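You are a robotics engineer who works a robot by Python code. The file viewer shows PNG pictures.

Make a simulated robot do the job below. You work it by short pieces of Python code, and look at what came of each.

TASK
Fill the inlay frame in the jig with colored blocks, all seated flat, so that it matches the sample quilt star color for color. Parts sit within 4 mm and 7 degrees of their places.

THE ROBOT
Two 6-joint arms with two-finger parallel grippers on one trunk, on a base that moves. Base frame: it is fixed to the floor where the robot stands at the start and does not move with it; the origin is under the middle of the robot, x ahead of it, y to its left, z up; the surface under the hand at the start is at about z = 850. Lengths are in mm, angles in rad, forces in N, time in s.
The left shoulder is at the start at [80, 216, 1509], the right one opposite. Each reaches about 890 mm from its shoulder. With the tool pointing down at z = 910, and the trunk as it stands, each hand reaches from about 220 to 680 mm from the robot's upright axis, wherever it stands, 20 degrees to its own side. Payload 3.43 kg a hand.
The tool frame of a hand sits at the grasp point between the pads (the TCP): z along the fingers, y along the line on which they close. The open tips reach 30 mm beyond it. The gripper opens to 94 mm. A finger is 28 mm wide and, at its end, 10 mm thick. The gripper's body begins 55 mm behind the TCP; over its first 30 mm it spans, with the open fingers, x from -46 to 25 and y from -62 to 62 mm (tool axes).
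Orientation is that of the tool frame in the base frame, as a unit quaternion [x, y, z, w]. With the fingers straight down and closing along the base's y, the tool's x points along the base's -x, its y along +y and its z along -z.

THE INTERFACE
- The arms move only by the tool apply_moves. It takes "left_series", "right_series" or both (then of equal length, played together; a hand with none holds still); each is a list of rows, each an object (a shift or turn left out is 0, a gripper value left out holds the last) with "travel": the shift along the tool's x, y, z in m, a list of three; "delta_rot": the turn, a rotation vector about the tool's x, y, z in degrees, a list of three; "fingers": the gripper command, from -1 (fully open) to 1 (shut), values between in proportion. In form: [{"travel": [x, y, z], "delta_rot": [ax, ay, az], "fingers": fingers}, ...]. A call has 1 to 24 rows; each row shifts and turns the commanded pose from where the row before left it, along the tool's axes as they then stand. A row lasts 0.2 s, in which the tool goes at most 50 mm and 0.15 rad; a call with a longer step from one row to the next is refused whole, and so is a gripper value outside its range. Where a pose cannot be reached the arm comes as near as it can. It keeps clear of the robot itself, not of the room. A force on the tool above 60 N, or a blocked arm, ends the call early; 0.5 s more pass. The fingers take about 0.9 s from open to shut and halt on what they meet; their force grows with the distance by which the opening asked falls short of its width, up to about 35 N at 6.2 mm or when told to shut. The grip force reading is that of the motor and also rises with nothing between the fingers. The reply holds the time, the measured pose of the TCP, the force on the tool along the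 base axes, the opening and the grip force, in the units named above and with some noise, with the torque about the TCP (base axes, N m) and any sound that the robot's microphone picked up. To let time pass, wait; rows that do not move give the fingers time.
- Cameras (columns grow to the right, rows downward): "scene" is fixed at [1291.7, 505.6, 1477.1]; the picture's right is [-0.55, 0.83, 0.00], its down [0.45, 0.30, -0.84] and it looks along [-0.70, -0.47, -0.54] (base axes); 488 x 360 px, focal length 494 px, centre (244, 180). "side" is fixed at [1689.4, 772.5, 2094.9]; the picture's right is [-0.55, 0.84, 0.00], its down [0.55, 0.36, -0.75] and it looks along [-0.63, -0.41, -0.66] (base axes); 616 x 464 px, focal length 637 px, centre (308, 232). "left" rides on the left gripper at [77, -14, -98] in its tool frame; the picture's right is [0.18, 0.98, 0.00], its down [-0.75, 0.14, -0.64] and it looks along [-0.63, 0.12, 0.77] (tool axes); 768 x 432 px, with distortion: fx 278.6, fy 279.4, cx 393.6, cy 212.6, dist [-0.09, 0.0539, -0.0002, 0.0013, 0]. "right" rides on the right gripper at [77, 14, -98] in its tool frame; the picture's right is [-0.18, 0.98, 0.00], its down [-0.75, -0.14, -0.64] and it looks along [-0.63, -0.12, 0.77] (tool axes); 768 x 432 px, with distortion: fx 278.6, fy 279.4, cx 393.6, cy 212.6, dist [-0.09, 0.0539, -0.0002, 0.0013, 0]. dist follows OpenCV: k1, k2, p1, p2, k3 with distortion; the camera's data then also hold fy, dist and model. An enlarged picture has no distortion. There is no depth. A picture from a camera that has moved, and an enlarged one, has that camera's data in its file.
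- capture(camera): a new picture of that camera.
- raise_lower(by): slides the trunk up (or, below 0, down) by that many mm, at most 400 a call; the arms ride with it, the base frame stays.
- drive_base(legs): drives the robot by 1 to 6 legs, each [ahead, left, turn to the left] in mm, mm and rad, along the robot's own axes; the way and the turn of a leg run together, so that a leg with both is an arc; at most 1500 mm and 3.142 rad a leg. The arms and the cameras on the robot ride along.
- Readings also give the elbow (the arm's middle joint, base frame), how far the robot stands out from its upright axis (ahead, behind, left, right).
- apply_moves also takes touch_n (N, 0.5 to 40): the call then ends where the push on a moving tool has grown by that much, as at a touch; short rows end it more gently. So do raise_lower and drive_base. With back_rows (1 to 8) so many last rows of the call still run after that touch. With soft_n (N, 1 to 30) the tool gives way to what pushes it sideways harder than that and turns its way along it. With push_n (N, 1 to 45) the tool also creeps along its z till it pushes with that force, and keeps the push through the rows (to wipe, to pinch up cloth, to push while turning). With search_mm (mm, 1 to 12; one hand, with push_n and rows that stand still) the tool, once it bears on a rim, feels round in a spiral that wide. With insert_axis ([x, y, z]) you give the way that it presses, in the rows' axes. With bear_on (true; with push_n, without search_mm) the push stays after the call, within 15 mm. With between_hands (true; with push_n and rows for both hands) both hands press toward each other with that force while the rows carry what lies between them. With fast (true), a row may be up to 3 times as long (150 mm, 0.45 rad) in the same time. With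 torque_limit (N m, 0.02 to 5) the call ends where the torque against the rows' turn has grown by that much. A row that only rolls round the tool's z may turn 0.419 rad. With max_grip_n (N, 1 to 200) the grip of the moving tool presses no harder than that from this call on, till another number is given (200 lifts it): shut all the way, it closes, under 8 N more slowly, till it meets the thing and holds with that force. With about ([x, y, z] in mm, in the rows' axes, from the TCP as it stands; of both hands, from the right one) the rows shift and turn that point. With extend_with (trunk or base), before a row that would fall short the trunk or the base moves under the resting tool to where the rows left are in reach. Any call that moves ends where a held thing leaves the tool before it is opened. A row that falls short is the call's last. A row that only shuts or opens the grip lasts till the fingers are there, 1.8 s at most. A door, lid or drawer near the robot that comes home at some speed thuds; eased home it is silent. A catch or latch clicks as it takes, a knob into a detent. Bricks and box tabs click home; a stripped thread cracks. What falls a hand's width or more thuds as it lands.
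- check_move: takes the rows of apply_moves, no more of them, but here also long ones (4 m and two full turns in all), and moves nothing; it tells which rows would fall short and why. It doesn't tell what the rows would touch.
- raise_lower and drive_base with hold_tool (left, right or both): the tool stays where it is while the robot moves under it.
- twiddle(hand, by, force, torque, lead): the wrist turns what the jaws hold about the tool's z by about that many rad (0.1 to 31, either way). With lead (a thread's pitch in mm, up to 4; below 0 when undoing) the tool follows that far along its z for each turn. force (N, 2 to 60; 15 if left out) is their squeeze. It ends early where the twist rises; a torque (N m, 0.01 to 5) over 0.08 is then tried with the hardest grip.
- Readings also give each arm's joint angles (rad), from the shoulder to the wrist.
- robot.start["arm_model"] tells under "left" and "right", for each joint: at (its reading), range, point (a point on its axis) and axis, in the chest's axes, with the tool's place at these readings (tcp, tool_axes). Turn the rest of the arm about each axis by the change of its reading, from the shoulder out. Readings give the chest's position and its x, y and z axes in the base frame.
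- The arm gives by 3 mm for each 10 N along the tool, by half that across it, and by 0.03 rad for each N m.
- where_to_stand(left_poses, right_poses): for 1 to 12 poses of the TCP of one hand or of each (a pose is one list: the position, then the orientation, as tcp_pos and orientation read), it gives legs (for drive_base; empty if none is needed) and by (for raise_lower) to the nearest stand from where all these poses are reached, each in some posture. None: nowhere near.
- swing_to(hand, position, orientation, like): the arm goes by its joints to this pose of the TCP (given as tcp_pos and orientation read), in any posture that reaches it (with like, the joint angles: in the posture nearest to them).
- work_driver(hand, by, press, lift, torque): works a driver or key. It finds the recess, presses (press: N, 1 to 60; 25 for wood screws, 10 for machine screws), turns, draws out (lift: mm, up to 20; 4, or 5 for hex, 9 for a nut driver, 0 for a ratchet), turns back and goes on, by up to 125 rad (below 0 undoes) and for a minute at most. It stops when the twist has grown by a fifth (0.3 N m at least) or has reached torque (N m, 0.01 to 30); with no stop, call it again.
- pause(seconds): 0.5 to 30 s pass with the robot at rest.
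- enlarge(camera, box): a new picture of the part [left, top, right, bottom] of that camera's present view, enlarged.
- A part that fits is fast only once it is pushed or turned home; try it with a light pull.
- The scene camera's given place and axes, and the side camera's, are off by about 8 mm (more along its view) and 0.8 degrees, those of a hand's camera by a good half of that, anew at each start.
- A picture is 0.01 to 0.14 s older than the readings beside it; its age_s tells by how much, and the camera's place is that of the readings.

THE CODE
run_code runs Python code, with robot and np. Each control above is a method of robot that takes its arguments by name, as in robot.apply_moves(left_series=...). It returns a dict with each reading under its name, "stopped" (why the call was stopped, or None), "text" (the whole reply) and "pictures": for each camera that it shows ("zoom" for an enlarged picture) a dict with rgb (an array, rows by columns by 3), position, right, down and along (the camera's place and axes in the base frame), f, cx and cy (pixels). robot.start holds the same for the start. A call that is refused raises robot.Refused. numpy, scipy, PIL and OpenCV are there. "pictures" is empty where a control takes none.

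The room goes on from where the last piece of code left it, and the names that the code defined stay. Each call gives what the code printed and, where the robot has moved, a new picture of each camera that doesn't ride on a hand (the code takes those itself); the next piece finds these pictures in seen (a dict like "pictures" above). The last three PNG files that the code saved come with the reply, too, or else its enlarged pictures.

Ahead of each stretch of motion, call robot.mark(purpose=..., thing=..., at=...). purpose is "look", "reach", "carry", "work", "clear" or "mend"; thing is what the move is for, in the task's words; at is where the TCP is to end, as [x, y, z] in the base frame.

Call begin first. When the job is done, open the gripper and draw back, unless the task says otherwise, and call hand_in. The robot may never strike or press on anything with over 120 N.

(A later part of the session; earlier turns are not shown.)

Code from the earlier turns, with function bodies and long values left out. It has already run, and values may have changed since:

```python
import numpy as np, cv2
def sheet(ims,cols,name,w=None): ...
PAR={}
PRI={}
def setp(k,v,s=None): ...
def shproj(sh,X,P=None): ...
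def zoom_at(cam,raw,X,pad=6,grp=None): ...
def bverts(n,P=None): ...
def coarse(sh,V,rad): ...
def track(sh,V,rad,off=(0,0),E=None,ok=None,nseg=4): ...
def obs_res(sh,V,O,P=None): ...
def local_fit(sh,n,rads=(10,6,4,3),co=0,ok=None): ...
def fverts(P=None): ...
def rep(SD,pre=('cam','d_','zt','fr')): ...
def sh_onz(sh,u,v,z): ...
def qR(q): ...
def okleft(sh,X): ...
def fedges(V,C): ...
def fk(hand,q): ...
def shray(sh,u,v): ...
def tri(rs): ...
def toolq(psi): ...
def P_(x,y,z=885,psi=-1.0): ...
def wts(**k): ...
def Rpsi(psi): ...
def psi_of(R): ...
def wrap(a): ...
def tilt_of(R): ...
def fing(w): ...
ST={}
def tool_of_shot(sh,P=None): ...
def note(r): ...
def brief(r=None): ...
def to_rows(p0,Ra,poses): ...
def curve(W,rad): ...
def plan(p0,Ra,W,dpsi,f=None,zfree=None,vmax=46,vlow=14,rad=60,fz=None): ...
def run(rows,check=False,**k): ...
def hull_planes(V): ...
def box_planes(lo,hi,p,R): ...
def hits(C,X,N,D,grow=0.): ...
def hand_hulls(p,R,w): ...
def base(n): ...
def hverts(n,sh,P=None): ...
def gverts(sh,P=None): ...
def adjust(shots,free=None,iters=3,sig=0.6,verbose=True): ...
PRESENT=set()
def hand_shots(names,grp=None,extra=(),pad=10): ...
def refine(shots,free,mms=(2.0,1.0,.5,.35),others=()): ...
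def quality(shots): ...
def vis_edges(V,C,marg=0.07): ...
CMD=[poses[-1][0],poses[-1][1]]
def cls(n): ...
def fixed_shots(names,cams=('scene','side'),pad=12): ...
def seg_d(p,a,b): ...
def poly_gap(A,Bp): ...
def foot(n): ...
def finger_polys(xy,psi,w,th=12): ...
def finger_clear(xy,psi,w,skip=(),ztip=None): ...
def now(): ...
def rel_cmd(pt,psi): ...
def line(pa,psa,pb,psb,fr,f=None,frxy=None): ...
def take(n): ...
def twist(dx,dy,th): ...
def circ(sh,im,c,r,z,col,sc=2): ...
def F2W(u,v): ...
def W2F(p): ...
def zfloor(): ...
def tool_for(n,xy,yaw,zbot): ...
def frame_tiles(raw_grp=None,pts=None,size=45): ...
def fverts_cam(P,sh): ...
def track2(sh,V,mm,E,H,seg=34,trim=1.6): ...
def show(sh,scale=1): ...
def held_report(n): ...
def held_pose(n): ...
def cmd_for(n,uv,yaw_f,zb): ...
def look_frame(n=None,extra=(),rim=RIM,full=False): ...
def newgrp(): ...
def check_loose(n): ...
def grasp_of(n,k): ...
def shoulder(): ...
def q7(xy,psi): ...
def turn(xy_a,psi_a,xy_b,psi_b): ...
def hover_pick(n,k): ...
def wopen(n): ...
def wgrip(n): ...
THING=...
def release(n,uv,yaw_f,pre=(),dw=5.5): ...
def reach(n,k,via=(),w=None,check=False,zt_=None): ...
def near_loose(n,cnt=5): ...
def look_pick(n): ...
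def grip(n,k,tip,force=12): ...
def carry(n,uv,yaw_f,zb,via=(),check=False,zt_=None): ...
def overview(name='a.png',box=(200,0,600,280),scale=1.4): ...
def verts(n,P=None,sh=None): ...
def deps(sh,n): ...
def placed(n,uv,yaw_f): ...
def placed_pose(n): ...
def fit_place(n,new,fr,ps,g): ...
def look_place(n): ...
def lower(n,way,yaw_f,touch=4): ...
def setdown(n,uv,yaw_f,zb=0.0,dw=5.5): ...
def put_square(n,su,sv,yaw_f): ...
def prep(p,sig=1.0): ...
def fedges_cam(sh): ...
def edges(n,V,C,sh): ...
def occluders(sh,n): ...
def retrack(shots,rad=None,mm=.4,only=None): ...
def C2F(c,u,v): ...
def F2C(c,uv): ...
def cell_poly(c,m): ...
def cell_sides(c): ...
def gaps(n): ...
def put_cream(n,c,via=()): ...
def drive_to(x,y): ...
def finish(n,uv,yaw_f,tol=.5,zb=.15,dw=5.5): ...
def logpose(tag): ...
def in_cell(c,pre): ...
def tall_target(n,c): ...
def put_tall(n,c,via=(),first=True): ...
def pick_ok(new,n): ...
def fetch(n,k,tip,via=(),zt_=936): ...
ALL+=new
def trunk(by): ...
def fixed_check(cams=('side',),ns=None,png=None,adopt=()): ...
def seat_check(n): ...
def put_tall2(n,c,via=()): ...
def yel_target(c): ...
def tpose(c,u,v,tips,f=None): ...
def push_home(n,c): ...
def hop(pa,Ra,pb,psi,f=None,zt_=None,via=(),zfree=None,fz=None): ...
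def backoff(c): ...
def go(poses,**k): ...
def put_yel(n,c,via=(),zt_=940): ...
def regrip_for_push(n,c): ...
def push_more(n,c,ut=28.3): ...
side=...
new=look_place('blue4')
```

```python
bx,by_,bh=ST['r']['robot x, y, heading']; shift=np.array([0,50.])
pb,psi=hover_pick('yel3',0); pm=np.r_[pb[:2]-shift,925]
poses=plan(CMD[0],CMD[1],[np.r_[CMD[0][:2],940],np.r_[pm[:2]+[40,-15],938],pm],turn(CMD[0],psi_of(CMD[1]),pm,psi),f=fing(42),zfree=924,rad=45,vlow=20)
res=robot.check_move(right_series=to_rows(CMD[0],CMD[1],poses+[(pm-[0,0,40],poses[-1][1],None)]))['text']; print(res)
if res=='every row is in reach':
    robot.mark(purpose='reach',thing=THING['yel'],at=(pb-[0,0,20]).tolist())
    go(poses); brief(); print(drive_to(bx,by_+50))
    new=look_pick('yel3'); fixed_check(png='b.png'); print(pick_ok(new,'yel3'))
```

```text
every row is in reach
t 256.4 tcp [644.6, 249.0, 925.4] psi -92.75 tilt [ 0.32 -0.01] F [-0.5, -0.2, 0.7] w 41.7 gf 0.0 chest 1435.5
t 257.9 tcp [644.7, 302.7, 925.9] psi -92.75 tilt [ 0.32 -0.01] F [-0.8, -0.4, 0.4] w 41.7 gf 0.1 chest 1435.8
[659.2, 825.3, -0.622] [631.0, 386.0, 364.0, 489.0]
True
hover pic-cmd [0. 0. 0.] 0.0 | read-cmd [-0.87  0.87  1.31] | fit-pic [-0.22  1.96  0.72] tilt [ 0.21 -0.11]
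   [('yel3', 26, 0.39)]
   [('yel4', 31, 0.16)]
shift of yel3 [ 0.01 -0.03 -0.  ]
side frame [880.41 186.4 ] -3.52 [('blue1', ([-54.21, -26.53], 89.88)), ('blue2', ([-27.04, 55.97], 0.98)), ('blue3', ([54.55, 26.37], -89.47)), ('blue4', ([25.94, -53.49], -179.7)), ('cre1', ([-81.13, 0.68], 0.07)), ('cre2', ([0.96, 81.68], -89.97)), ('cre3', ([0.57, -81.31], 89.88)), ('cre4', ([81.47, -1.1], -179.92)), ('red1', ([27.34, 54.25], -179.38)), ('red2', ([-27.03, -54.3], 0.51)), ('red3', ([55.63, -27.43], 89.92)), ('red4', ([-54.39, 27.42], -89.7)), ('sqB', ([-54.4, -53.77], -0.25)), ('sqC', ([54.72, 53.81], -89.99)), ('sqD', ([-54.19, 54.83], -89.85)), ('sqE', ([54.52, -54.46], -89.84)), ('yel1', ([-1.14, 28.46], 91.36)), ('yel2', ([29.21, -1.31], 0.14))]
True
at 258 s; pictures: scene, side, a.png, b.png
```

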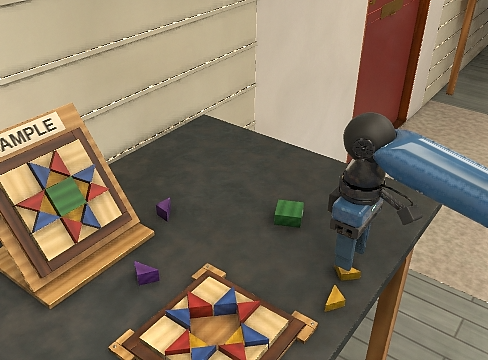

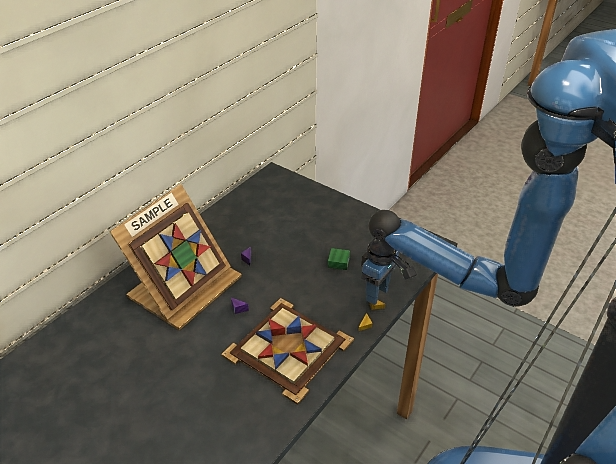

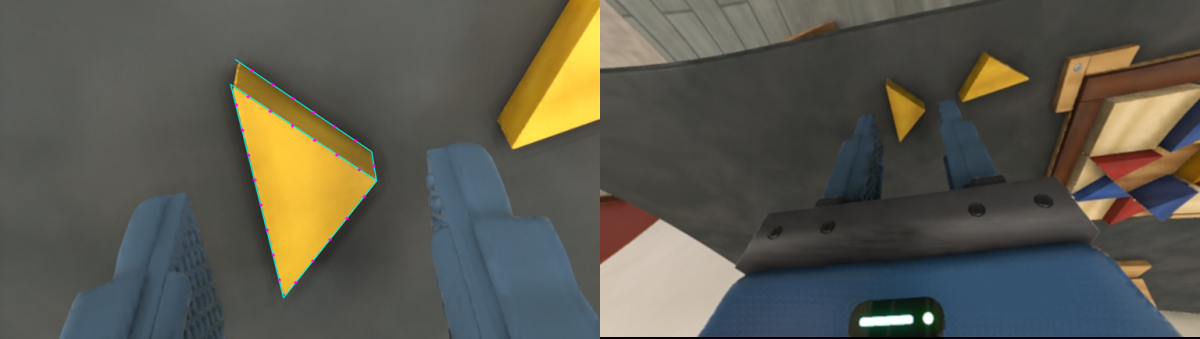

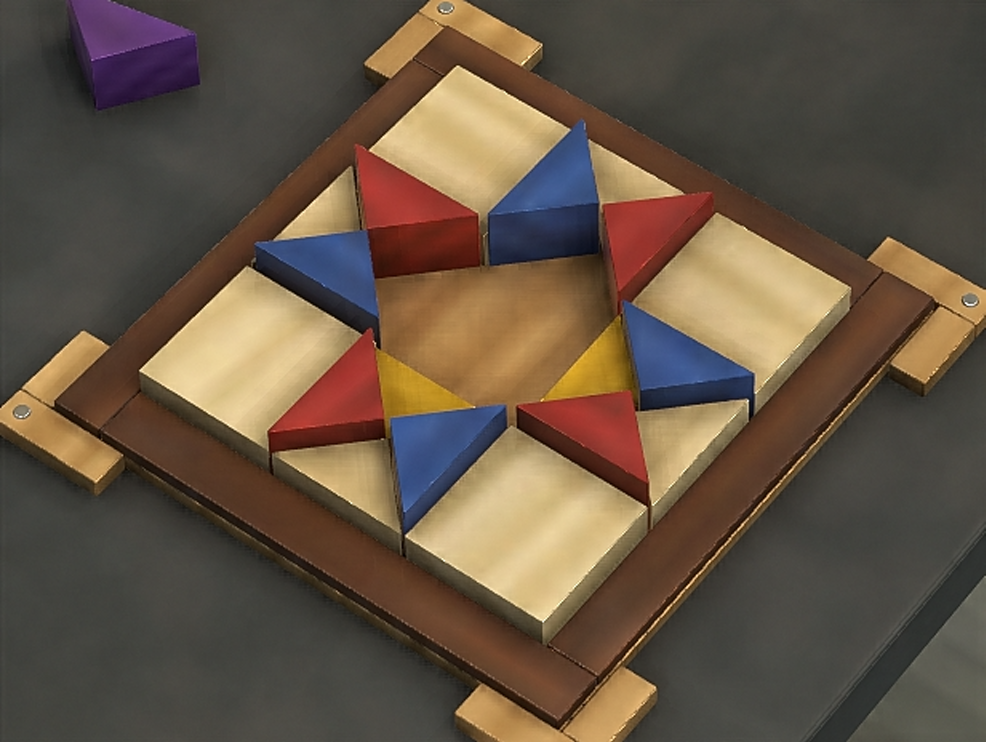

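```python
ALL+=new
_yt=yel_target
def yel_target(c):
    return (28.3,-0.3) if c==3 else _yt(c)
U0=-5.
if grip('yel3',0,8.5): print(put_yel('yel3',3))
```

```text
t 260.6 tcp [643.5, 293.0, 884.1] psi -92.76 tilt [0.24 0.08] F [0.0, 0.4, 0.8] w 25.4 gf 9.6 chest 1435.5
t 264.5 tcp [878.5, 172.2, 916.1] psi 176.33 tilt [0.13 0.34] F [-0.6, -0.4, -0.6] w 25.3 gf 10.3 chest 1435.5
frame pic-cmd [-0.57 -4.97 -0.43] -0.0 | read-cmd [-0.72 -5.31 -0.2 ] | fit-pic [0.76 0.37 0.3 ] tilt [0.16 0.24]
edge points 294 median 0.16 p90 0.74
frame [879.76 185.55] -3.43 [('blue1', ([-54.45, -27.03], 89.71)), ('blue2', ([-27.13, 55.74], 0.69)), ('blue3', ([53.79, 26.03], -89.87)), ('blue4', ([25.85, -53.71], -179.78)), ('cre3', ([0.28, -81.37], 89.88)), ('cre4', ([81.37, -1.24], -179.8)), ('red1', ([27.02, 53.57], -179.52)), ('red2', ([-27.23, -54.35], 0.38)), ('red3', ([55.56, -27.73], 90.1)), ('sqC', ([54.74, 53.4], -90.03)), ('sqE', ([54.44, -54.62], -89.89)), ('yel1', ([-1.16, 28.51], 91.42)), ('yel2', ([29.15, -1.31], -0.03))]
held [[-23.24, 0.72], [3.12, -25.66], [29.49, 0.71]] bottom over floor [23.15 23.71 24.08] tips over floor 31.36
in hand [ -2.373 -13.319 -22.297   1.572   0.008   0.015]
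target 28.3 -0.3 [(-0.06, 'yel2@'), (16.55, 'blue3@'), (17.39, 'blue4@'), (19.22, 'sqE@'), (20.15, 'red3@')] fingers [(np.float64(1.7), 'red2@'), (np.float64(4.5), 'blue4@'), (np.float64(9.0), 'yel1@')]
t 266.0 tcp [874.8, 177.8, 892.5] psi 176.45 tilt [0.13 0.34] F [0.2, -0.5, 0.2] w 25.3 gf 10.4 chest 1435.5
frame pic-cmd [0.19 0.9  0.66] -0.05 | read-cmd [-1.45  0.41 -0.42] | fit-pic [ 0.2  -0.59  0.07] tilt [0.09 0.3 ]
edge points 249 median 0.17 p90 0.9
frame [879.66 185.7 ] -3.46 [('blue2', ([-27.11, 55.71], 0.61)), ('blue3', ([53.77, 26.04], -89.88)), ('blue4', ([25.88, -53.66], -179.8)), ('cre2', ([0.95, 81.15], -89.96)), ('cre3', ([0.3, -81.36], 89.91)), ('red1', ([27.08, 53.51], -179.5)), ('red2', ([-27.24, -54.35], 0.34)), ('red3', ([55.59, -27.69], 90.03)), ('sqC', ([54.75, 53.35], -89.97)), ('yel2', ([29.19, -1.31], 0.0))]
held [[-26.25, 5.2], [0.12, -21.17], [26.48, 5.2]] bottom over floor [0.74 1.16 1.45] tips over floor 8.85
in hand [ -2.425 -13.305 -22.304   1.572   0.007   0.013]
[(2.92, 'yel2@'), (15.46, 'blue3@'), (16.81, 'red4@'), (21.45, 'sqC@'), (21.96, 'red1@')] fingers [(np.float64(2.2), 'red2@'), (np.float64(4.2), 'blue4@'), (np.float64(8.7), 'yel1@')]
True
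at 266 s; pictures: scene, side, a.png
```

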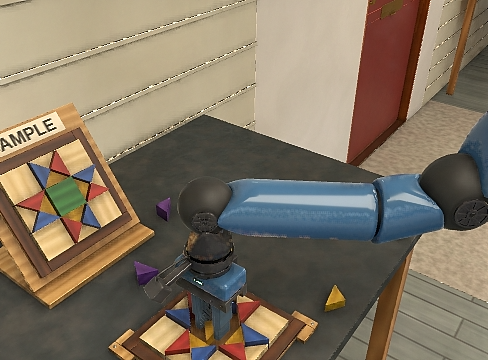

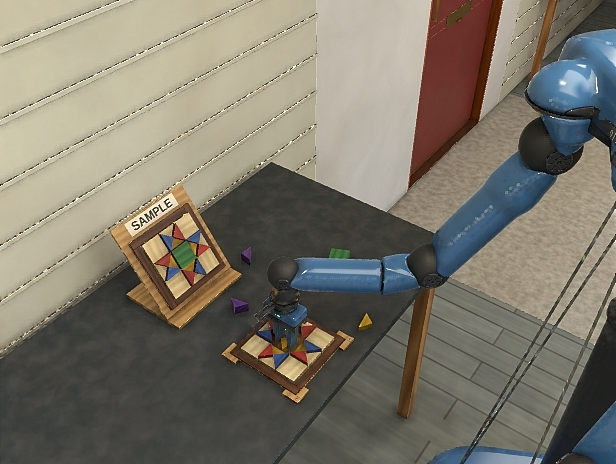

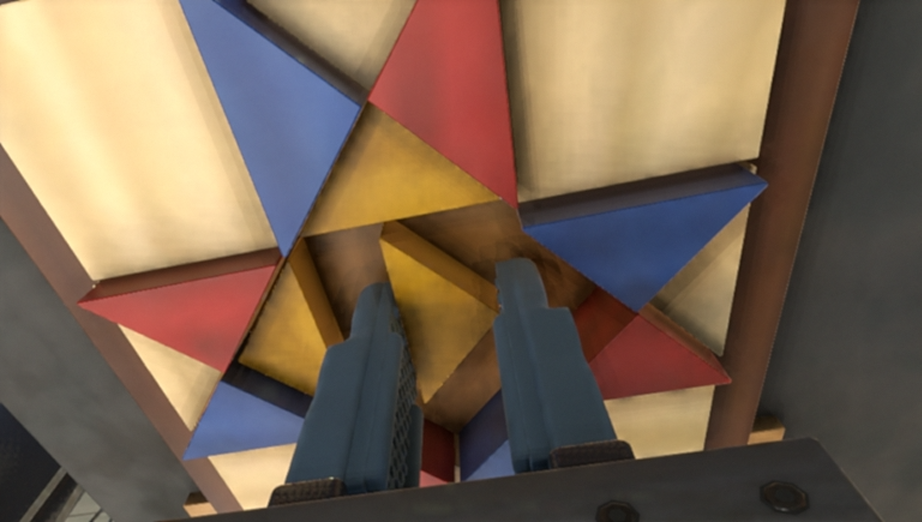

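```python
regrip_for_push('yel3',3); push_home('yel3',3)
```

```text
t 266.6 tcp [875.1, 178.2, 893.4] psi 176.45 tilt [ 0.34 -0.13] F [0.4, -0.6, -0.3] w 30.7 gf 0.1 chest 1435.5
t 268.6 tcp [875.8, 146.8, 918.8] psi 176.33 tilt [ 0.34 -0.13] F [0.4, -0.8, -0.4] w 93.7 gf 0.1 chest 1435.5
frame pic-cmd [-2.17 -1.2  -2.15] -0.07 | read-cmd [-1.63 -0.17  1.  ] | fit-pic [1.08 0.85 1.7 ] tilt [0.28 0.03]
edge points 330 median 0.29 p90 1.58
frame [879.27 185.4 ] -3.47 [('blue1', ([-54.61, -26.86], 89.95)), ('blue3', ([53.81, 25.92], -89.9)), ('blue4', ([25.85, -53.82], -179.82)), ('cre3', ([0.58, -81.47], 89.87)), ('cre4', ([81.54, -1.1], -179.8)), ('red1', ([27.12, 53.57], -179.62)), ('red2', ([-27.44, -54.27], 0.23)), ('red3', ([55.62, -27.62], 90.01)), ('red4', ([-54.46, 27.27], -89.98)), ('sqB', ([-54.36, -53.97], -0.22)), ('sqC', ([54.8, 53.28], -90.09)), ('sqE', ([54.5, -54.72], -89.89)), ('yel1', ([-1.64, 28.4], 91.51)), ('yel2', ([29.18, -1.31], -0.0)), ('yel3', ([0.56, 5.29], -90.0))]
push from -5.29 0.56 to 28.3 -0.3 w 93.7 fingers [(np.float64(3.0), 'yel3@'), (np.float64(4.2), 'cre3@'), (np.float64(7.8), 'yel1@')]
t 272.0 tcp [873.6, 109.6, 894.0] psi 176.45 tilt [ 0.34 -0.13] F [0.0, 0.2, -0.6] w 93.7 gf 0.2 chest 1435.5
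frame pic-cmd [-0.89  0.48 -0.77] -0.11 | read-cmd [-0.82 -0.65  0.6 ] | fit-pic [ 0.87 -0.11  0.79] tilt [ 0.18 -0.07]
edge points 266 median 0.22 p90 2.28
frame [878.97 185.48] -3.49 [('blue2', ([-27.27, 55.92], 0.54)), ('blue3', ([53.78, 26.01], -89.92)), ('blue4', ([26.09, -53.89], -179.78)), ('cre4', ([81.37, -0.9], 179.92)), ('red1', ([27.17, 53.67], -179.48)), ('red2', ([-27.45, -54.1], 0.37)), ('red3', ([55.86, -27.37], 90.05)), ('sqC', ([54.74, 53.34], -90.24)), ('sqE', ([54.57, -55.23], -89.92)), ('yel1', ([-2.04, 28.64], 91.45)), ('yel2', ([29.31, -1.31], 0.28))]
pad at [27.99 -0.01] yellow at [28.43  0.54]
at 272 s; pictures: scene, side, a.png
```

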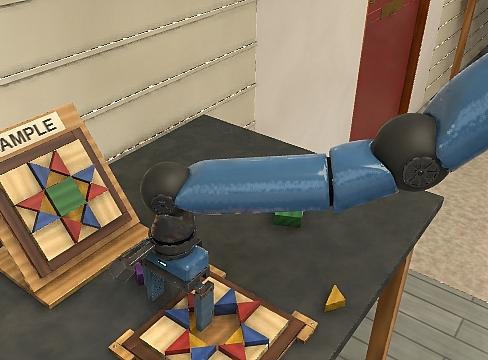

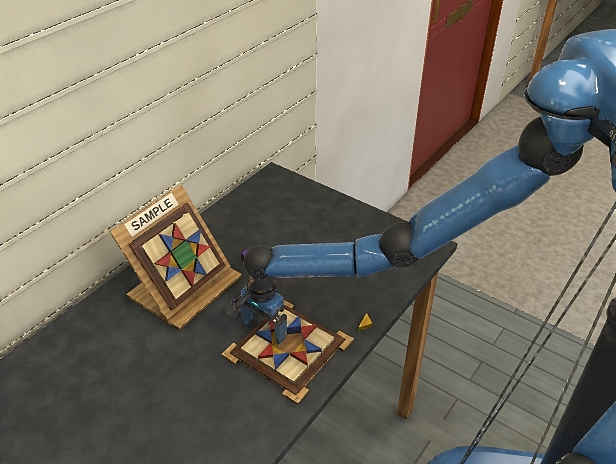

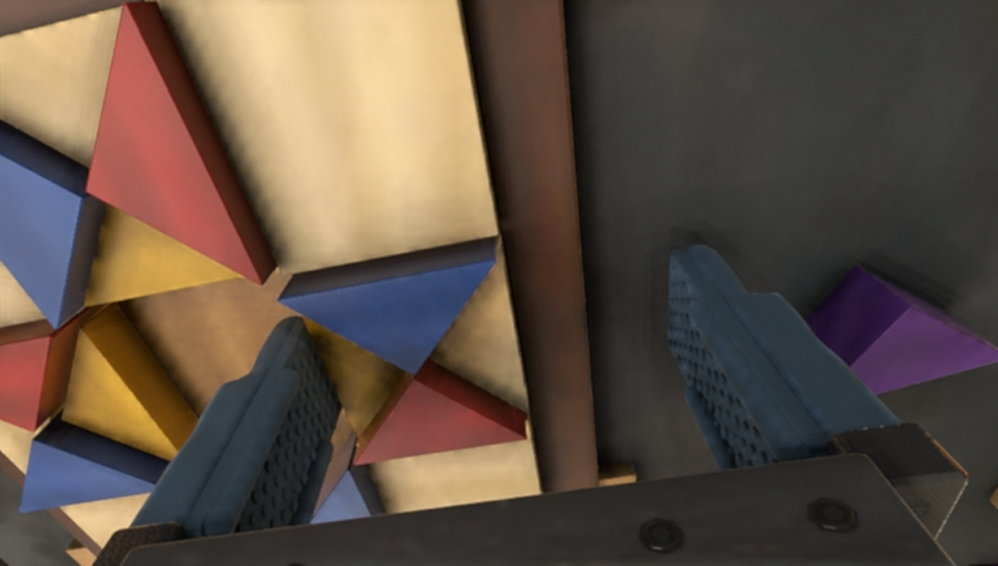

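```python
backoff(3); robot.mark(purpose='clear',thing=THING['yel'],at=(CMD[0]+[0,0,40]).tolist())
PAR['fr'][:2]=[880.0,186.0]
ok=fetch('yel4',1,8.5,zt_=938); print(ok)
def resync():
    ns=sorted(m for m in PRESENT if '@' in m)
    for m in ns: PRI['b_'+m]=(PAR['b_'+m].copy(),np.array([.8,.8,.015]))
    PRI['fr']=(np.array([880.4,186.4,np.radians(-3.5)]),np.array([1,1,.01])); PAR['fr']=PRI['fr'][0].copy()
    S=fixed_shots([['frame']+ns],cams=('side',),pad=3)
    for grp in ([m for m in ns if PAR['b_'+m][0]<5 and PAR['b_'+m][1]<5],[m for m in ns if PAR['b_'+m][0]<5 and PAR['b_'+m][1]>-5],[m for m in ns if PAR['b_'+m][0]>-5 and PAR['b_'+m][1]<5]):
        for s in fixed_shots([grp],cams=('scene',),pad=2): s['obs'].append(['frame',np.zeros((0,5))]); S.append(s)
    refine(S,lambda k:k=='fr',mms=(1.2,.8)); SD=refine(S,lambda k:k=='fr' or k.endswith('@'),mms=(1.0,.7,.55))
    print('frame',PAR['fr'][:2].round(2),round(np.degrees(PAR['fr'][2]),2),[(m[:-1],placed_pose(m[:-1])) for m in ns])
    for m in ns: PRI['b_'+m]=(PAR['b_'+m].copy(),np.array([.3,.3,.006]))
    return S
S=resync(); sheet([show(s,1.5) for s in S],2,'a.png')
```

```text
[('scene', 26, [-0.02, -0.0, -0.0], 0.11), ('side', 17, [0.02, -0.01, -0.0], 0.09)] [(np.float64(75.1), 'sqD@'), (np.float64(96.3), 'cre1@'), (np.float64(96.3), 'red4@')]
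t 274.5 tcp [711.1, 313.2, 906.4] psi -172.09 tilt [0.45 0.15] F [0.0, -0.4, -0.1] w 66.6 gf 0.0 chest 1435.5
hover pic-cmd [-0.21 -0.53 -0.61] 0.06 | read-cmd [ 0.06 -1.2  -0.66] | fit-pic [ 1.33  1.54 -0.25] tilt [0.34 0.16]
   [('yel4', 26, 0.07)]
shift of yel4 [-0.02 -0.   -0.  ]
side frame [880.36 186.35] -3.5 [('blue1', ([-54.3, -26.46], 90.02)), ('blue2', ([-27.0, 55.88], 0.97)), ('blue3', ([54.48, 26.41], -89.56)), ('blue4', ([26.4, -54.26], -179.97)), ('cre1', ([-81.13, 0.57], -0.02)), ('cre2', ([0.97, 81.7], -90.1)), ('cre3', ([0.54, -81.28], 89.85)), ('cre4', ([81.46, -1.0], -179.79)), ('red1', ([27.35, 54.23], -179.37)), ('red2', ([-27.08, -54.22], 0.49)), ('red3', ([55.68, -27.45], 90.02)), ('red4', ([-54.36, 27.47], -89.82)), ('sqB', ([-54.41, -53.75], -0.27)), ('sqC', ([54.74, 53.82], -89.98)), ('sqD', ([-54.18, 54.86], -89.82)), ('sqE', ([54.52, -54.46], -89.87)), ('yel1', ([-2.04, 28.47], 91.5)), ('yel2', ([29.21, -1.31], 0.12)), ('yel3', ([-0.21, -28.0], -89.76))]
t 278.6 tcp [709.3, 313.4, 887.5] psi -172.09 tilt [0.45 0.15] F [-0.5, -0.3, 0.3] w 25.7 gf 9.9 chest 1435.5
True
frame [880.39 186.39] -3.52 [('blue1', ([-54.32, -26.54], 89.91)), ('blue2', ([-27.06, 55.93], 0.98)), ('blue3', ([54.34, 26.36], -89.71)), ('blue4', ([26.27, -54.18], -179.95)), ('cre1', ([-81.11, 0.57], -0.0)), ('cre2', ([1.01, 81.63], -90.03)), ('cre3', ([0.52, -81.26], 89.95)), ('cre4', ([81.46, -0.93], -179.93)), ('red1', ([27.29, 54.18], -179.45)), ('red2', ([-27.14, -54.22], 0.32)), ('red3', ([55.6, -27.47], 90.05)), ('red4', ([-54.41, 27.44], -89.72)), ('sqB', ([-54.38, -53.76], -0.25)), ('sqC', ([54.7, 53.78], -90.02)), ('sqD', ([-54.18, 54.84], -89.79)), ('sqE', ([54.52, -54.44], -89.86)), ('yel1', ([-2.04, 28.5], 91.41)), ('yel2', ([29.17, -1.31], 0.17)), ('yel3', ([-0.3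, -28.03], -89.88))]
at 279 s; pictures: scene, side, b.png, a.png
```

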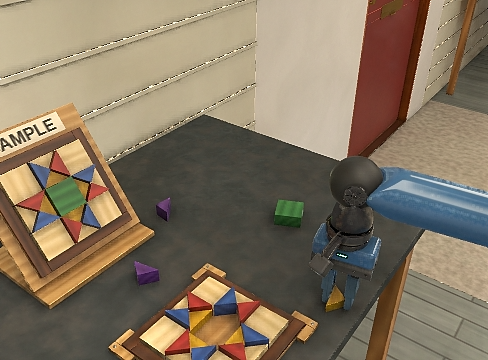

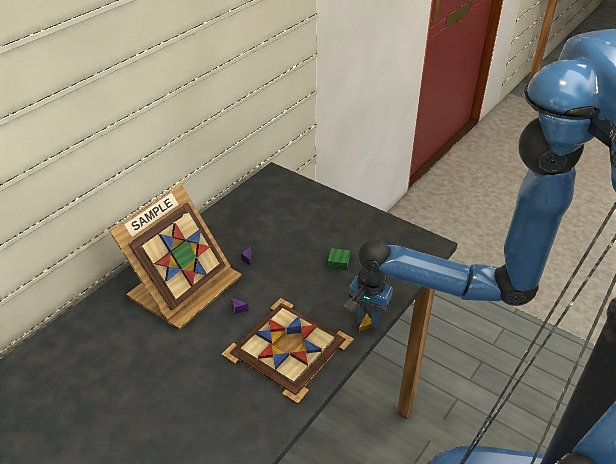

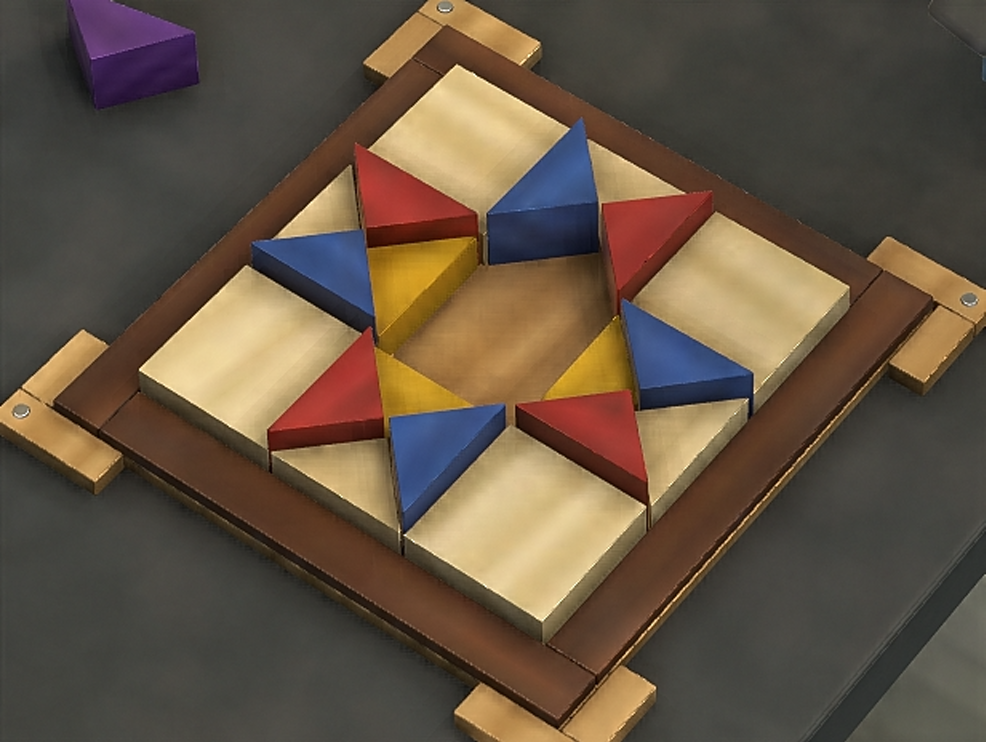

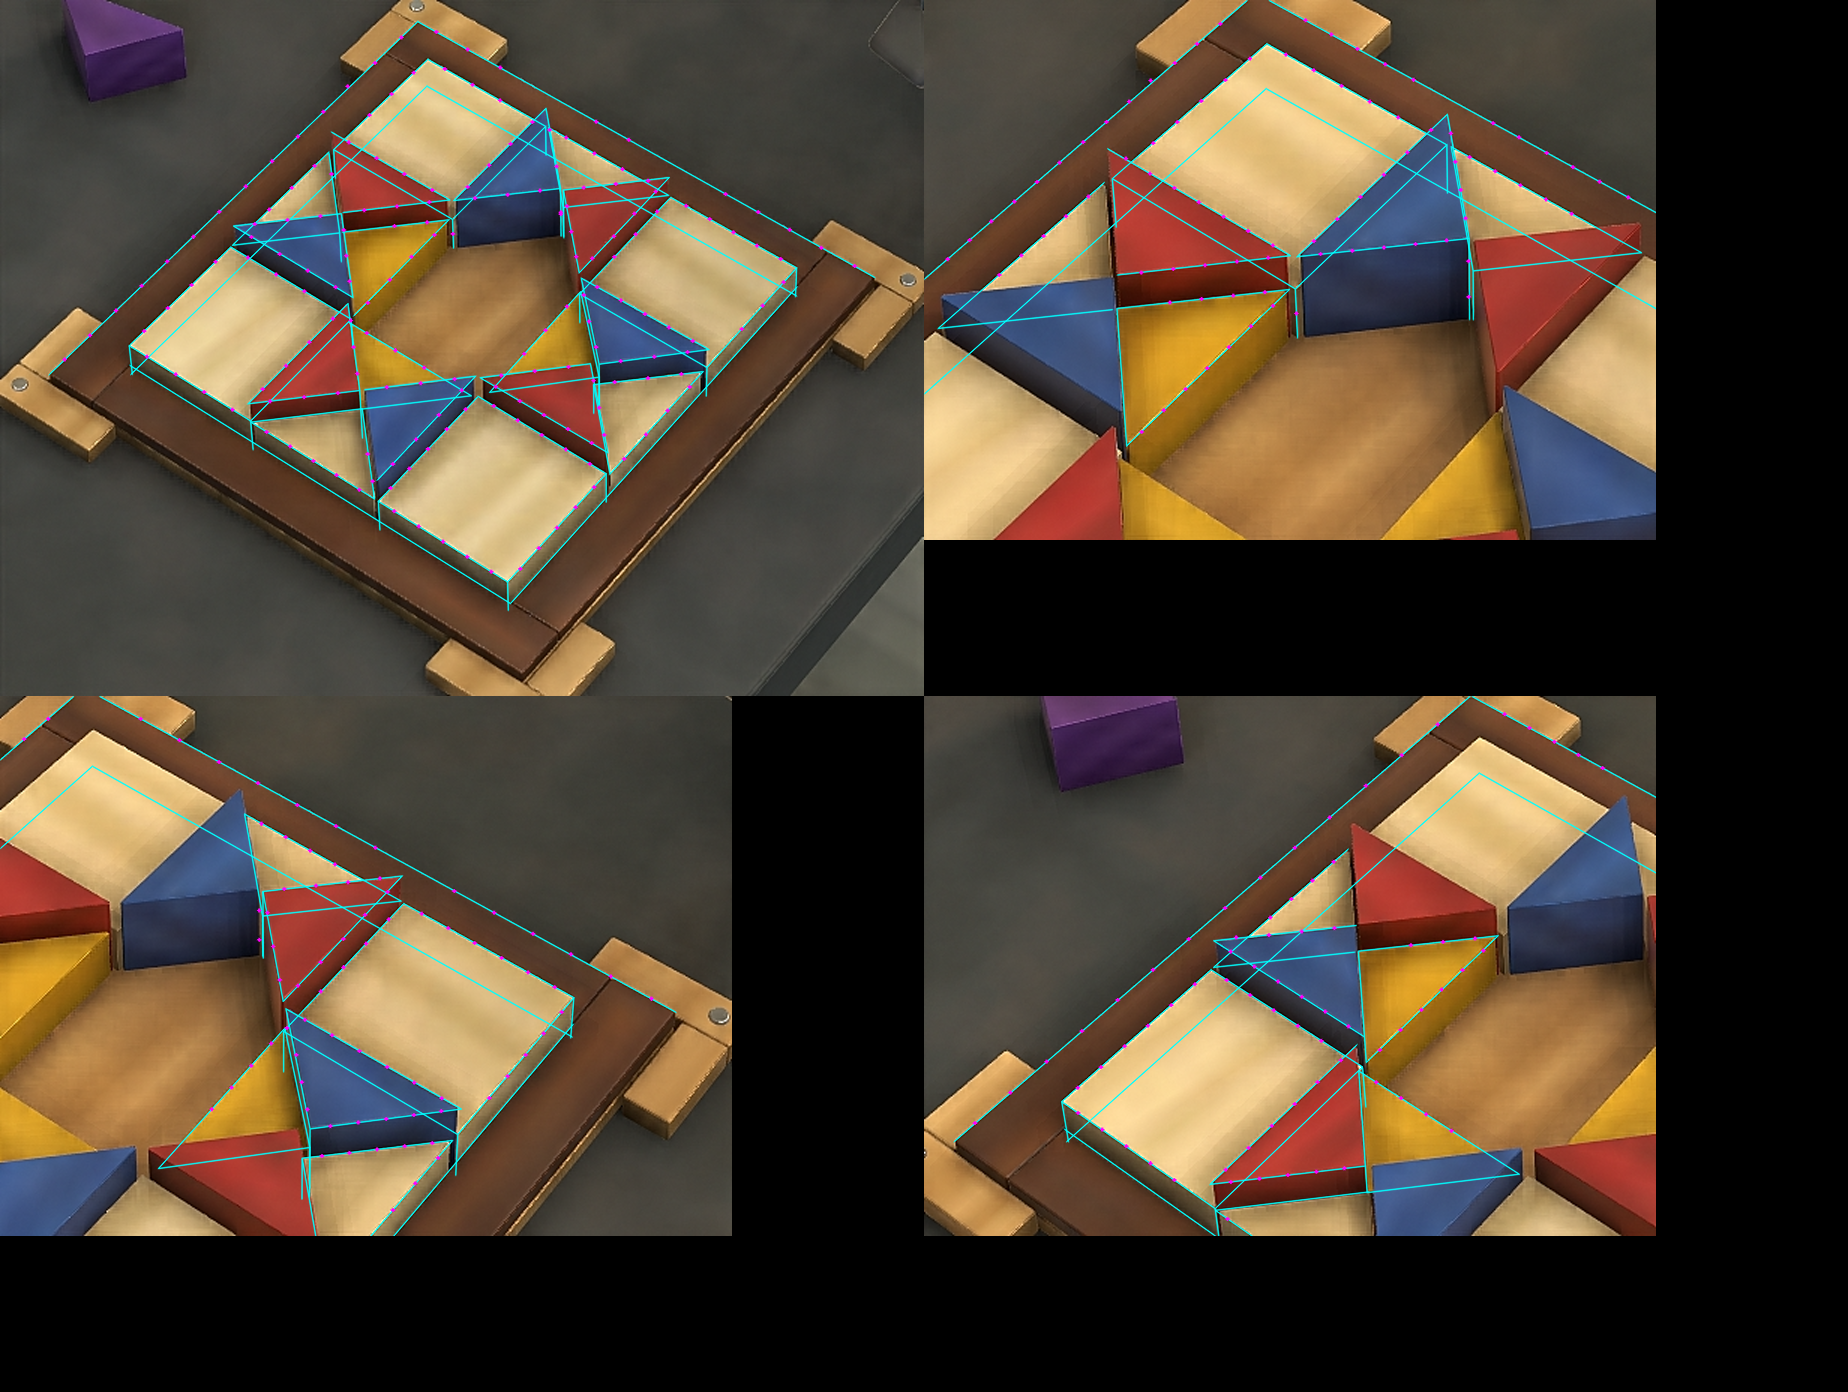

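```python
import inspect
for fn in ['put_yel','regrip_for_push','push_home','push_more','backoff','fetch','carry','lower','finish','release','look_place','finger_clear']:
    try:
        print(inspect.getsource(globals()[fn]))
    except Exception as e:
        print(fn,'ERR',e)
print(now())
```

```text
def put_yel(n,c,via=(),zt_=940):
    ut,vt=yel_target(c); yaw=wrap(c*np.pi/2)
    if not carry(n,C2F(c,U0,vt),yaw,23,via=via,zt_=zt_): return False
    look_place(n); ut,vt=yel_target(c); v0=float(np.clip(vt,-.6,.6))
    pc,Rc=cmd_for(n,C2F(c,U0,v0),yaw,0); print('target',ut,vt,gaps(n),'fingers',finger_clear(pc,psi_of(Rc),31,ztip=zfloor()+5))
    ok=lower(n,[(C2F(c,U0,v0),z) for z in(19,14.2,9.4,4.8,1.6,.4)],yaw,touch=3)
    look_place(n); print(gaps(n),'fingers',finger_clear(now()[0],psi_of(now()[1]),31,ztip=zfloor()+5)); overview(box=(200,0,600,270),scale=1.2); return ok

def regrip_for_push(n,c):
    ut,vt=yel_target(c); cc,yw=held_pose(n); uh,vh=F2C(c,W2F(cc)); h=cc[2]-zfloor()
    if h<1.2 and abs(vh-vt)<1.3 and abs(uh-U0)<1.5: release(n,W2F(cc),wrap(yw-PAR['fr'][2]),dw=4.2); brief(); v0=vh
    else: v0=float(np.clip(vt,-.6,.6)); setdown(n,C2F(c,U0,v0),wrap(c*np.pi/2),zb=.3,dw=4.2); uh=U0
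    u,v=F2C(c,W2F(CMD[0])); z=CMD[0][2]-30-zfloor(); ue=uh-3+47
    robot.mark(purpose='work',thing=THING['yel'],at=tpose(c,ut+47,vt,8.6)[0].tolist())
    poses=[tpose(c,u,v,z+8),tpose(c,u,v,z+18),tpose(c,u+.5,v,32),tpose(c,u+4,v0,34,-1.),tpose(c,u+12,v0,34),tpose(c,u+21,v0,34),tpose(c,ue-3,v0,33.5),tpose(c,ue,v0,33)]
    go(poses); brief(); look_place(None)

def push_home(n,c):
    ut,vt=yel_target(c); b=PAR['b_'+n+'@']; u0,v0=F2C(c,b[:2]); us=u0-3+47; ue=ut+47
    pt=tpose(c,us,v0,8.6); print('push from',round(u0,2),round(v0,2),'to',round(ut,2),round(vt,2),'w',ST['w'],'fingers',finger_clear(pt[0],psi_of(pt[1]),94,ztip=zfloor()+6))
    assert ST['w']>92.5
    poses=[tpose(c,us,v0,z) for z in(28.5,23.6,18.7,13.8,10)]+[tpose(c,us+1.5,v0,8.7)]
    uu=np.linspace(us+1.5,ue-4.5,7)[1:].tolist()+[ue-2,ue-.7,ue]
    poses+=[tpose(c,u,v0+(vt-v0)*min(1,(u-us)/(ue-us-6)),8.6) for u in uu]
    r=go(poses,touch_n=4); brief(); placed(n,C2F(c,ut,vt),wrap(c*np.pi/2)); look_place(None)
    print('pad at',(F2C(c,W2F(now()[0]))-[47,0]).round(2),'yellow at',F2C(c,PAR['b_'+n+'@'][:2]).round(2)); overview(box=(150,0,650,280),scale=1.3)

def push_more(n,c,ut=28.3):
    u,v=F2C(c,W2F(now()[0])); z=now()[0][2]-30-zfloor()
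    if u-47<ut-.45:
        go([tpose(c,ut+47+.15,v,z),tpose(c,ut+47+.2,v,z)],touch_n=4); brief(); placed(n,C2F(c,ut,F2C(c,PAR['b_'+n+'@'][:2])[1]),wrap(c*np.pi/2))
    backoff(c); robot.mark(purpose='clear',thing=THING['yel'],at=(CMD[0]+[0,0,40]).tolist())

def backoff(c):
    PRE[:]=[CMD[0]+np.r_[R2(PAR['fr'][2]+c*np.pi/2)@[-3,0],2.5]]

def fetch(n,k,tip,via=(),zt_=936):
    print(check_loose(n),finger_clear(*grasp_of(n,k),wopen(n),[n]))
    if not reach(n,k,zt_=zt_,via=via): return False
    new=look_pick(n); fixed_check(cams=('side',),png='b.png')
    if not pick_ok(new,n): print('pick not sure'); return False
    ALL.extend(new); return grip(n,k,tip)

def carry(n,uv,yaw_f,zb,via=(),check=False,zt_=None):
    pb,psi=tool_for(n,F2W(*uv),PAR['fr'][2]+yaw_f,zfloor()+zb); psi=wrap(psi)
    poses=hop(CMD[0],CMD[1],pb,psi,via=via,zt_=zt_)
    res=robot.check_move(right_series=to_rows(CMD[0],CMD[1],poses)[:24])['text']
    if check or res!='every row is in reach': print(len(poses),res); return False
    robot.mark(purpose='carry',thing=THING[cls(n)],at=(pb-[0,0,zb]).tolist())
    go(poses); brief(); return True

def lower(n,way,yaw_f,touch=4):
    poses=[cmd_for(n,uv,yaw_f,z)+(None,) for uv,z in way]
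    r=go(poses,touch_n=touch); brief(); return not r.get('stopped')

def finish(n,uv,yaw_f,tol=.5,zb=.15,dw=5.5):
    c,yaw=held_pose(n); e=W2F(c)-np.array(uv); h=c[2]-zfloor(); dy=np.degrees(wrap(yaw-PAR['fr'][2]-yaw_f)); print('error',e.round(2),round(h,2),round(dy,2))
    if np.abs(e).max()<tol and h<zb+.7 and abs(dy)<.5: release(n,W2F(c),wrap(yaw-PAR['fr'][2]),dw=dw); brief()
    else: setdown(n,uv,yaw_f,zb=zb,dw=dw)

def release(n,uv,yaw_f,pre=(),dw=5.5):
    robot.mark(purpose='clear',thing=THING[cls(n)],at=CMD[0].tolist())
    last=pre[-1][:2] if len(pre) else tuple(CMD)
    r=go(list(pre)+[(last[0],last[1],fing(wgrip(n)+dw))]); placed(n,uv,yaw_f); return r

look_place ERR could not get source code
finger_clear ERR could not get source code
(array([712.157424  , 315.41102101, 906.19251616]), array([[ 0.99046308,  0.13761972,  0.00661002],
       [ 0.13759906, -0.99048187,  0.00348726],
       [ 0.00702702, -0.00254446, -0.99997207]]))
at 279 s; pictures: none, as the robot has not moved
```

```python
print(CMD, ST if isinstance(ST,dict) and len(str(ST))<1500 else list(ST.keys()))
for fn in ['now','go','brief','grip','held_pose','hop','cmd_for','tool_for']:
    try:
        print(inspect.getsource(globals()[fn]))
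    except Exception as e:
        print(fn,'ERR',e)
r=robot.capture(camera='right')
print(r['text'])
```

```text
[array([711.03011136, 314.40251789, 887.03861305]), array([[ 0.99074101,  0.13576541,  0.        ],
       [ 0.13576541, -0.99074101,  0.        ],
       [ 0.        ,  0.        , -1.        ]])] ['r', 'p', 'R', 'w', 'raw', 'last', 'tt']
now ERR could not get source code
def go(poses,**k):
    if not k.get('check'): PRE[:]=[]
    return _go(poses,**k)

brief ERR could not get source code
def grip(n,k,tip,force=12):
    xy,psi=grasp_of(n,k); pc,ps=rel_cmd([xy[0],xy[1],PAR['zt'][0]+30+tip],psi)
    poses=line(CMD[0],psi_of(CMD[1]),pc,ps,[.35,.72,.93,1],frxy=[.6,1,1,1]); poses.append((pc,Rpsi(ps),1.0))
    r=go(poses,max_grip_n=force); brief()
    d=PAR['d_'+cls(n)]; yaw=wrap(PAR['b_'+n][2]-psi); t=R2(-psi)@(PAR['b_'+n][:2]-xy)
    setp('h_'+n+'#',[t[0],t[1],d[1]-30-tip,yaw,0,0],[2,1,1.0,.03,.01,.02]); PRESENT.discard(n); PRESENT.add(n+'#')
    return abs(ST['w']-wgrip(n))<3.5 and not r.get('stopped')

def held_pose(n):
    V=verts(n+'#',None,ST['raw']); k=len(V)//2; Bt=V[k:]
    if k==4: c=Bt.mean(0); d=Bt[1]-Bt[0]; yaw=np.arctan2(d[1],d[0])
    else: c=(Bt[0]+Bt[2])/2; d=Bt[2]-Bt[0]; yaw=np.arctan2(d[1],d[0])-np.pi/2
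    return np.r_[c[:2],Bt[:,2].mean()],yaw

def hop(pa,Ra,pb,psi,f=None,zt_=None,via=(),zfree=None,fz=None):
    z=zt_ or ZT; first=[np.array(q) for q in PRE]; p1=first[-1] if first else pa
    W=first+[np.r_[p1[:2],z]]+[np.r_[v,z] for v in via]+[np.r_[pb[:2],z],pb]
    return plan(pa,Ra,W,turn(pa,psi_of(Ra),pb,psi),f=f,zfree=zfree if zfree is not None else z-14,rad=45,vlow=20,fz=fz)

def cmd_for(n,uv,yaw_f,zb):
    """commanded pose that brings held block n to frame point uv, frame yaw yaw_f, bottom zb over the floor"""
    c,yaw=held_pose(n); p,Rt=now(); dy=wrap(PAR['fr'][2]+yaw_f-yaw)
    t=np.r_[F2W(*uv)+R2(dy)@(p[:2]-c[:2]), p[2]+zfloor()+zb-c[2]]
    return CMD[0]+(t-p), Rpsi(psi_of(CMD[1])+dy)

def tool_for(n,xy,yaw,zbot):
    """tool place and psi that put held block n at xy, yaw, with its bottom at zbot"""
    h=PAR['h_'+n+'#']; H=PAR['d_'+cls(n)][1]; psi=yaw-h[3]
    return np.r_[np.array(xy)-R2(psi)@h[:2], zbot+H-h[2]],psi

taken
at 279 s; pictures: none, as the robot has not moved
```

```python
print({k:(v if k not in('r','raw','last') else type(v)) for k,v in ST.items()})
print(r.keys()); p=r['pictures']['right']; print(p['position'])
print(ST['r'].keys() if isinstance(ST['r'],dict) else ST['r'])
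print(ST['r'].get('text'))
print(ST['raw'] if len(str(ST['raw']))<800 else type(ST['raw']))
import dis
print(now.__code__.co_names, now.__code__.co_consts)
print(held_pose('yel4'))
```

```text
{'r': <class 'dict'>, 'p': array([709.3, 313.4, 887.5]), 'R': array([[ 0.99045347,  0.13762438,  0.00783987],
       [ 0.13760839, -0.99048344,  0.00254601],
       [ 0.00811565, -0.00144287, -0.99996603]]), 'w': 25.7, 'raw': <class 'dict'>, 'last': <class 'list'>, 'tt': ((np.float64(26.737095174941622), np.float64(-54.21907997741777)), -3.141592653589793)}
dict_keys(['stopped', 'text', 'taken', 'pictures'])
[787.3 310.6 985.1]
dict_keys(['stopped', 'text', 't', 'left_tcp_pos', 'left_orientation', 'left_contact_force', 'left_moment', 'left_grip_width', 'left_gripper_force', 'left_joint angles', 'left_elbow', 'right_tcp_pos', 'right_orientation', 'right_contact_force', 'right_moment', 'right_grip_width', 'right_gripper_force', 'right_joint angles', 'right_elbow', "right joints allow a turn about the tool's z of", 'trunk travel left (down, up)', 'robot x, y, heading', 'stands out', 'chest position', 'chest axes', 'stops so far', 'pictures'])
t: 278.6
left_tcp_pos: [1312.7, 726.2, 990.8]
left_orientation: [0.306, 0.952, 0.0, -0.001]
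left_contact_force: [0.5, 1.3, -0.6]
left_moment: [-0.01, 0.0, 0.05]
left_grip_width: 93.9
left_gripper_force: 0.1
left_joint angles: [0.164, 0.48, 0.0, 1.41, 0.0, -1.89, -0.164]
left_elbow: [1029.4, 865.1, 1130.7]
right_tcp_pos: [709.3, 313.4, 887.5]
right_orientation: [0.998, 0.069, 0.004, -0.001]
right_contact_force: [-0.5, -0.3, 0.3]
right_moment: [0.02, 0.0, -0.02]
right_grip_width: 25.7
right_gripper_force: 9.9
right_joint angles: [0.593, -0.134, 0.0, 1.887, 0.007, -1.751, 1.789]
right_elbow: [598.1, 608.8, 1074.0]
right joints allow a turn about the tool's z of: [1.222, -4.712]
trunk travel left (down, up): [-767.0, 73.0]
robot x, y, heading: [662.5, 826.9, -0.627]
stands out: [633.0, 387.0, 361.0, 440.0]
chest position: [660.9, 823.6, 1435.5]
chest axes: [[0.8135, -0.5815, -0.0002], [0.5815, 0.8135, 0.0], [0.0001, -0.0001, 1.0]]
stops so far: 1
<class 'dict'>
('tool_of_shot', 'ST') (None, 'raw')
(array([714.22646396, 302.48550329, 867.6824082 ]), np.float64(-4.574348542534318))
at 279 s; pictures: none, as the robot has not moved
```

```python
print(put_yel('yel4',2))
```

```text
t 281.8 tcp [871.2, 186.6, 916.7] psi -93.73 tilt [0.08 0.08] F [-0.8, -0.4, 0.1] w 25.7 gf 10.1 chest 1435.5
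frame pic-cmd [-0.33  0.58 -0.38] -0.14 | read-cmd [-1.05 -0.78  0.4 ] | fit-pic [0.04 0.18 0.38] tilt [0.17 0.25]
edge points 270 median 0.32 p90 1.01
frame [880.36 186.29] -3.52 [('blue2', ([-27.28, 55.9], 0.79)), ('blue3', ([54.16, 26.33], -90.02)), ('cre1', ([-81.21, 0.96], -0.02)), ('cre4', ([81.3, -0.93], -180.0)), ('red1', ([27.08, 54.12], -179.41)), ('red2', ([-27.57, -54.22], 0.54)), ('red3', ([55.45, -27.55], 90.2)), ('red4', ([-54.31, 27.36], -90.2)), ('sqD', ([-54.27, 54.8], -89.76)), ('yel1', ([-2.04, 28.48], 91.23)), ('yel3', ([-0.29, -28.11], -89.94))]
held [[4.48, 27.45], [-21.84, 1.02], [4.59, -25.29]] bottom over floor [22.64 22.41 22.43] tips over floor 31.51
in hand [  0.346  12.904 -23.479  -1.566   0.003   0.001]
target 28.3 -0.48859555524706266 [(1.23, 'yel1@'), (2.75, 'yel3@'), (16.34, 'red1@'), (17.21, 'blue4@'), (22.86, 'red4@')] fingers [(np.float64(3.5), 'red4@'), (np.float64(4.1), 'blue1@'), (np.float64(9.5), 'yel2@')]
t 283.3 tcp [870.5, 185.4, 896.2] psi -93.81 tilt [0.08 0.08] F [-0.2, -0.5, 0.0] w 25.7 gf 10.1 chest 1435.5
frame pic-cmd [-0.24 -0.94  0.31] -0.17 | read-cmd [-1.89 -2.14  1.99] | fit-pic [0.11 0.22 0.55] tilt [0.19 0.24]
edge points 253 median 0.33 p90 1.02
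frame [880.34 186.17] -3.55 [('blue2', ([-27.31, 55.86], 0.73)), ('blue3', ([54.17, 26.24], -90.08)), ('cre1', ([-81.23, 1.24], 0.05)), ('red1', ([27.08, 54.22], -179.34)), ('red3', ([55.39, -27.63], 90.24)), ('red4', ([-54.4, 27.37], -90.26)), ('sqD', ([-54.3, 54.75], -89.75)), ('yel1', ([-2.03, 28.44], 91.21)), ('yel3', ([-0.19, -28.26], -90.03))]
held [[4.99, 26.21], [-21.35, -0.19], [5.06, -26.53]] bottom over floor [1.47 1.26 1.28] tips over floor 10.27
in hand [  0.382  12.978 -23.423  -1.565   0.001   0.001]
[(1.68, 'yel3@'), (2.43, 'yel1@'), (16.0, 'blue4@'), (16.94, 'red1@'), (22.57, 'sqE@')] fingers [(np.float64(3.6), 'blue1@'), (np.float64(4.0), 'red4@'), (np.float64(9.6), 'yel2@')]
True
at 283 s; pictures: scene, side, a.png
```

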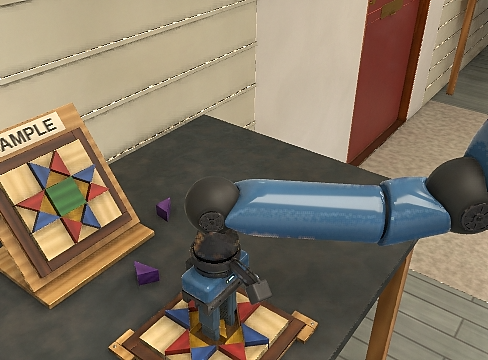

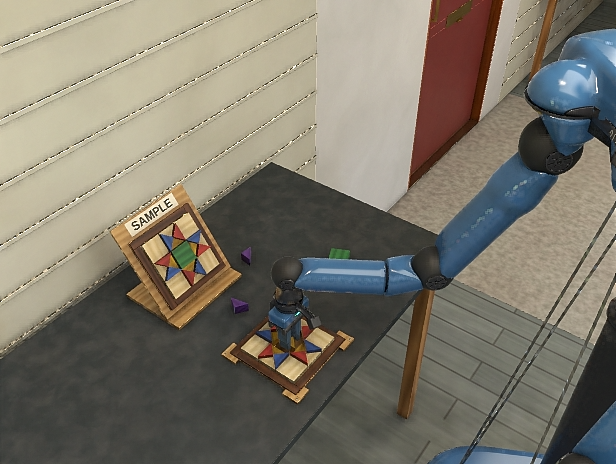

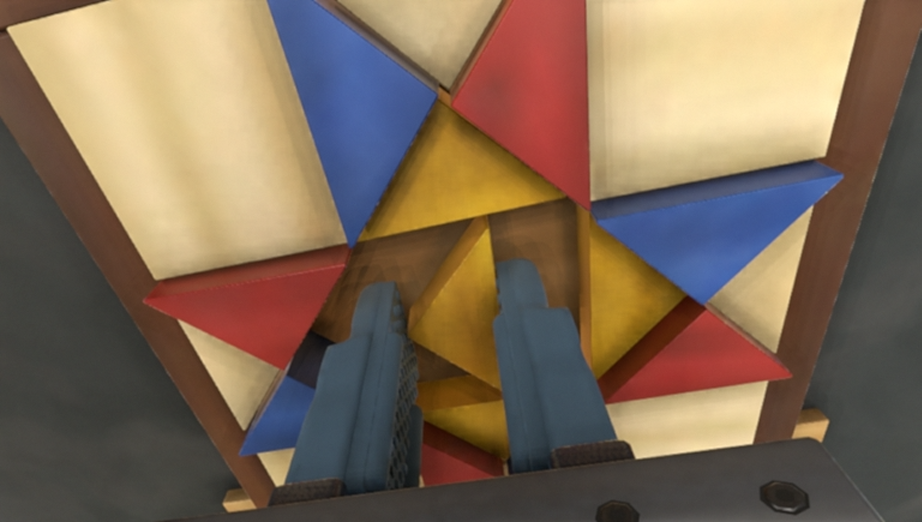

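```python
regrip_for_push('yel4',2); overview(box=(150,0,650,280),scale=1.3)
```

```text
t 283.9 tcp [871.1, 185.9, 893.8] psi -93.73 tilt [0.08 0.08] F [0.3, -0.3, 0.8] w 30.8 gf 0.0 chest 1435.5
t 285.9 tcp [839.4, 186.6, 917.9] psi -93.73 tilt [0.17 0.16] F [0.3, 1.1, 0.2] w 93.7 gf 0.1 chest 1435.5
frame pic-cmd [ 1.19 -0.8  -1.59] -0.03 | read-cmd [-2.05 -2.56  0.1 ] | fit-pic [-0.4   0.88  1.2 ] tilt [0.13 0.11]
edge points 273 median 0.26 p90 0.83
frame [880.42 185.86] -3.51 [('blue1', ([-54.43, -26.55], 90.07)), ('blue2', ([-27.15, 55.87], 0.67)), ('blue3', ([54.11, 26.26], -90.07)), ('cre1', ([-81.21, 1.28], 0.07)), ('red2', ([-27.56, -54.34], 0.68)), ('red3', ([55.54, -27.66], 90.26)), ('red4', ([-54.4, 27.28], -90.42)), ('sqD', ([-54.24, 54.81], -89.83)), ('yel1', ([-2.04, 28.41], 91.21)), ('yel3', ([-0.11, -28.22], -89.97)), ('yel4', ([4.83, 0.97], 179.79))]
at 286 s; pictures: scene, side, a.png
```

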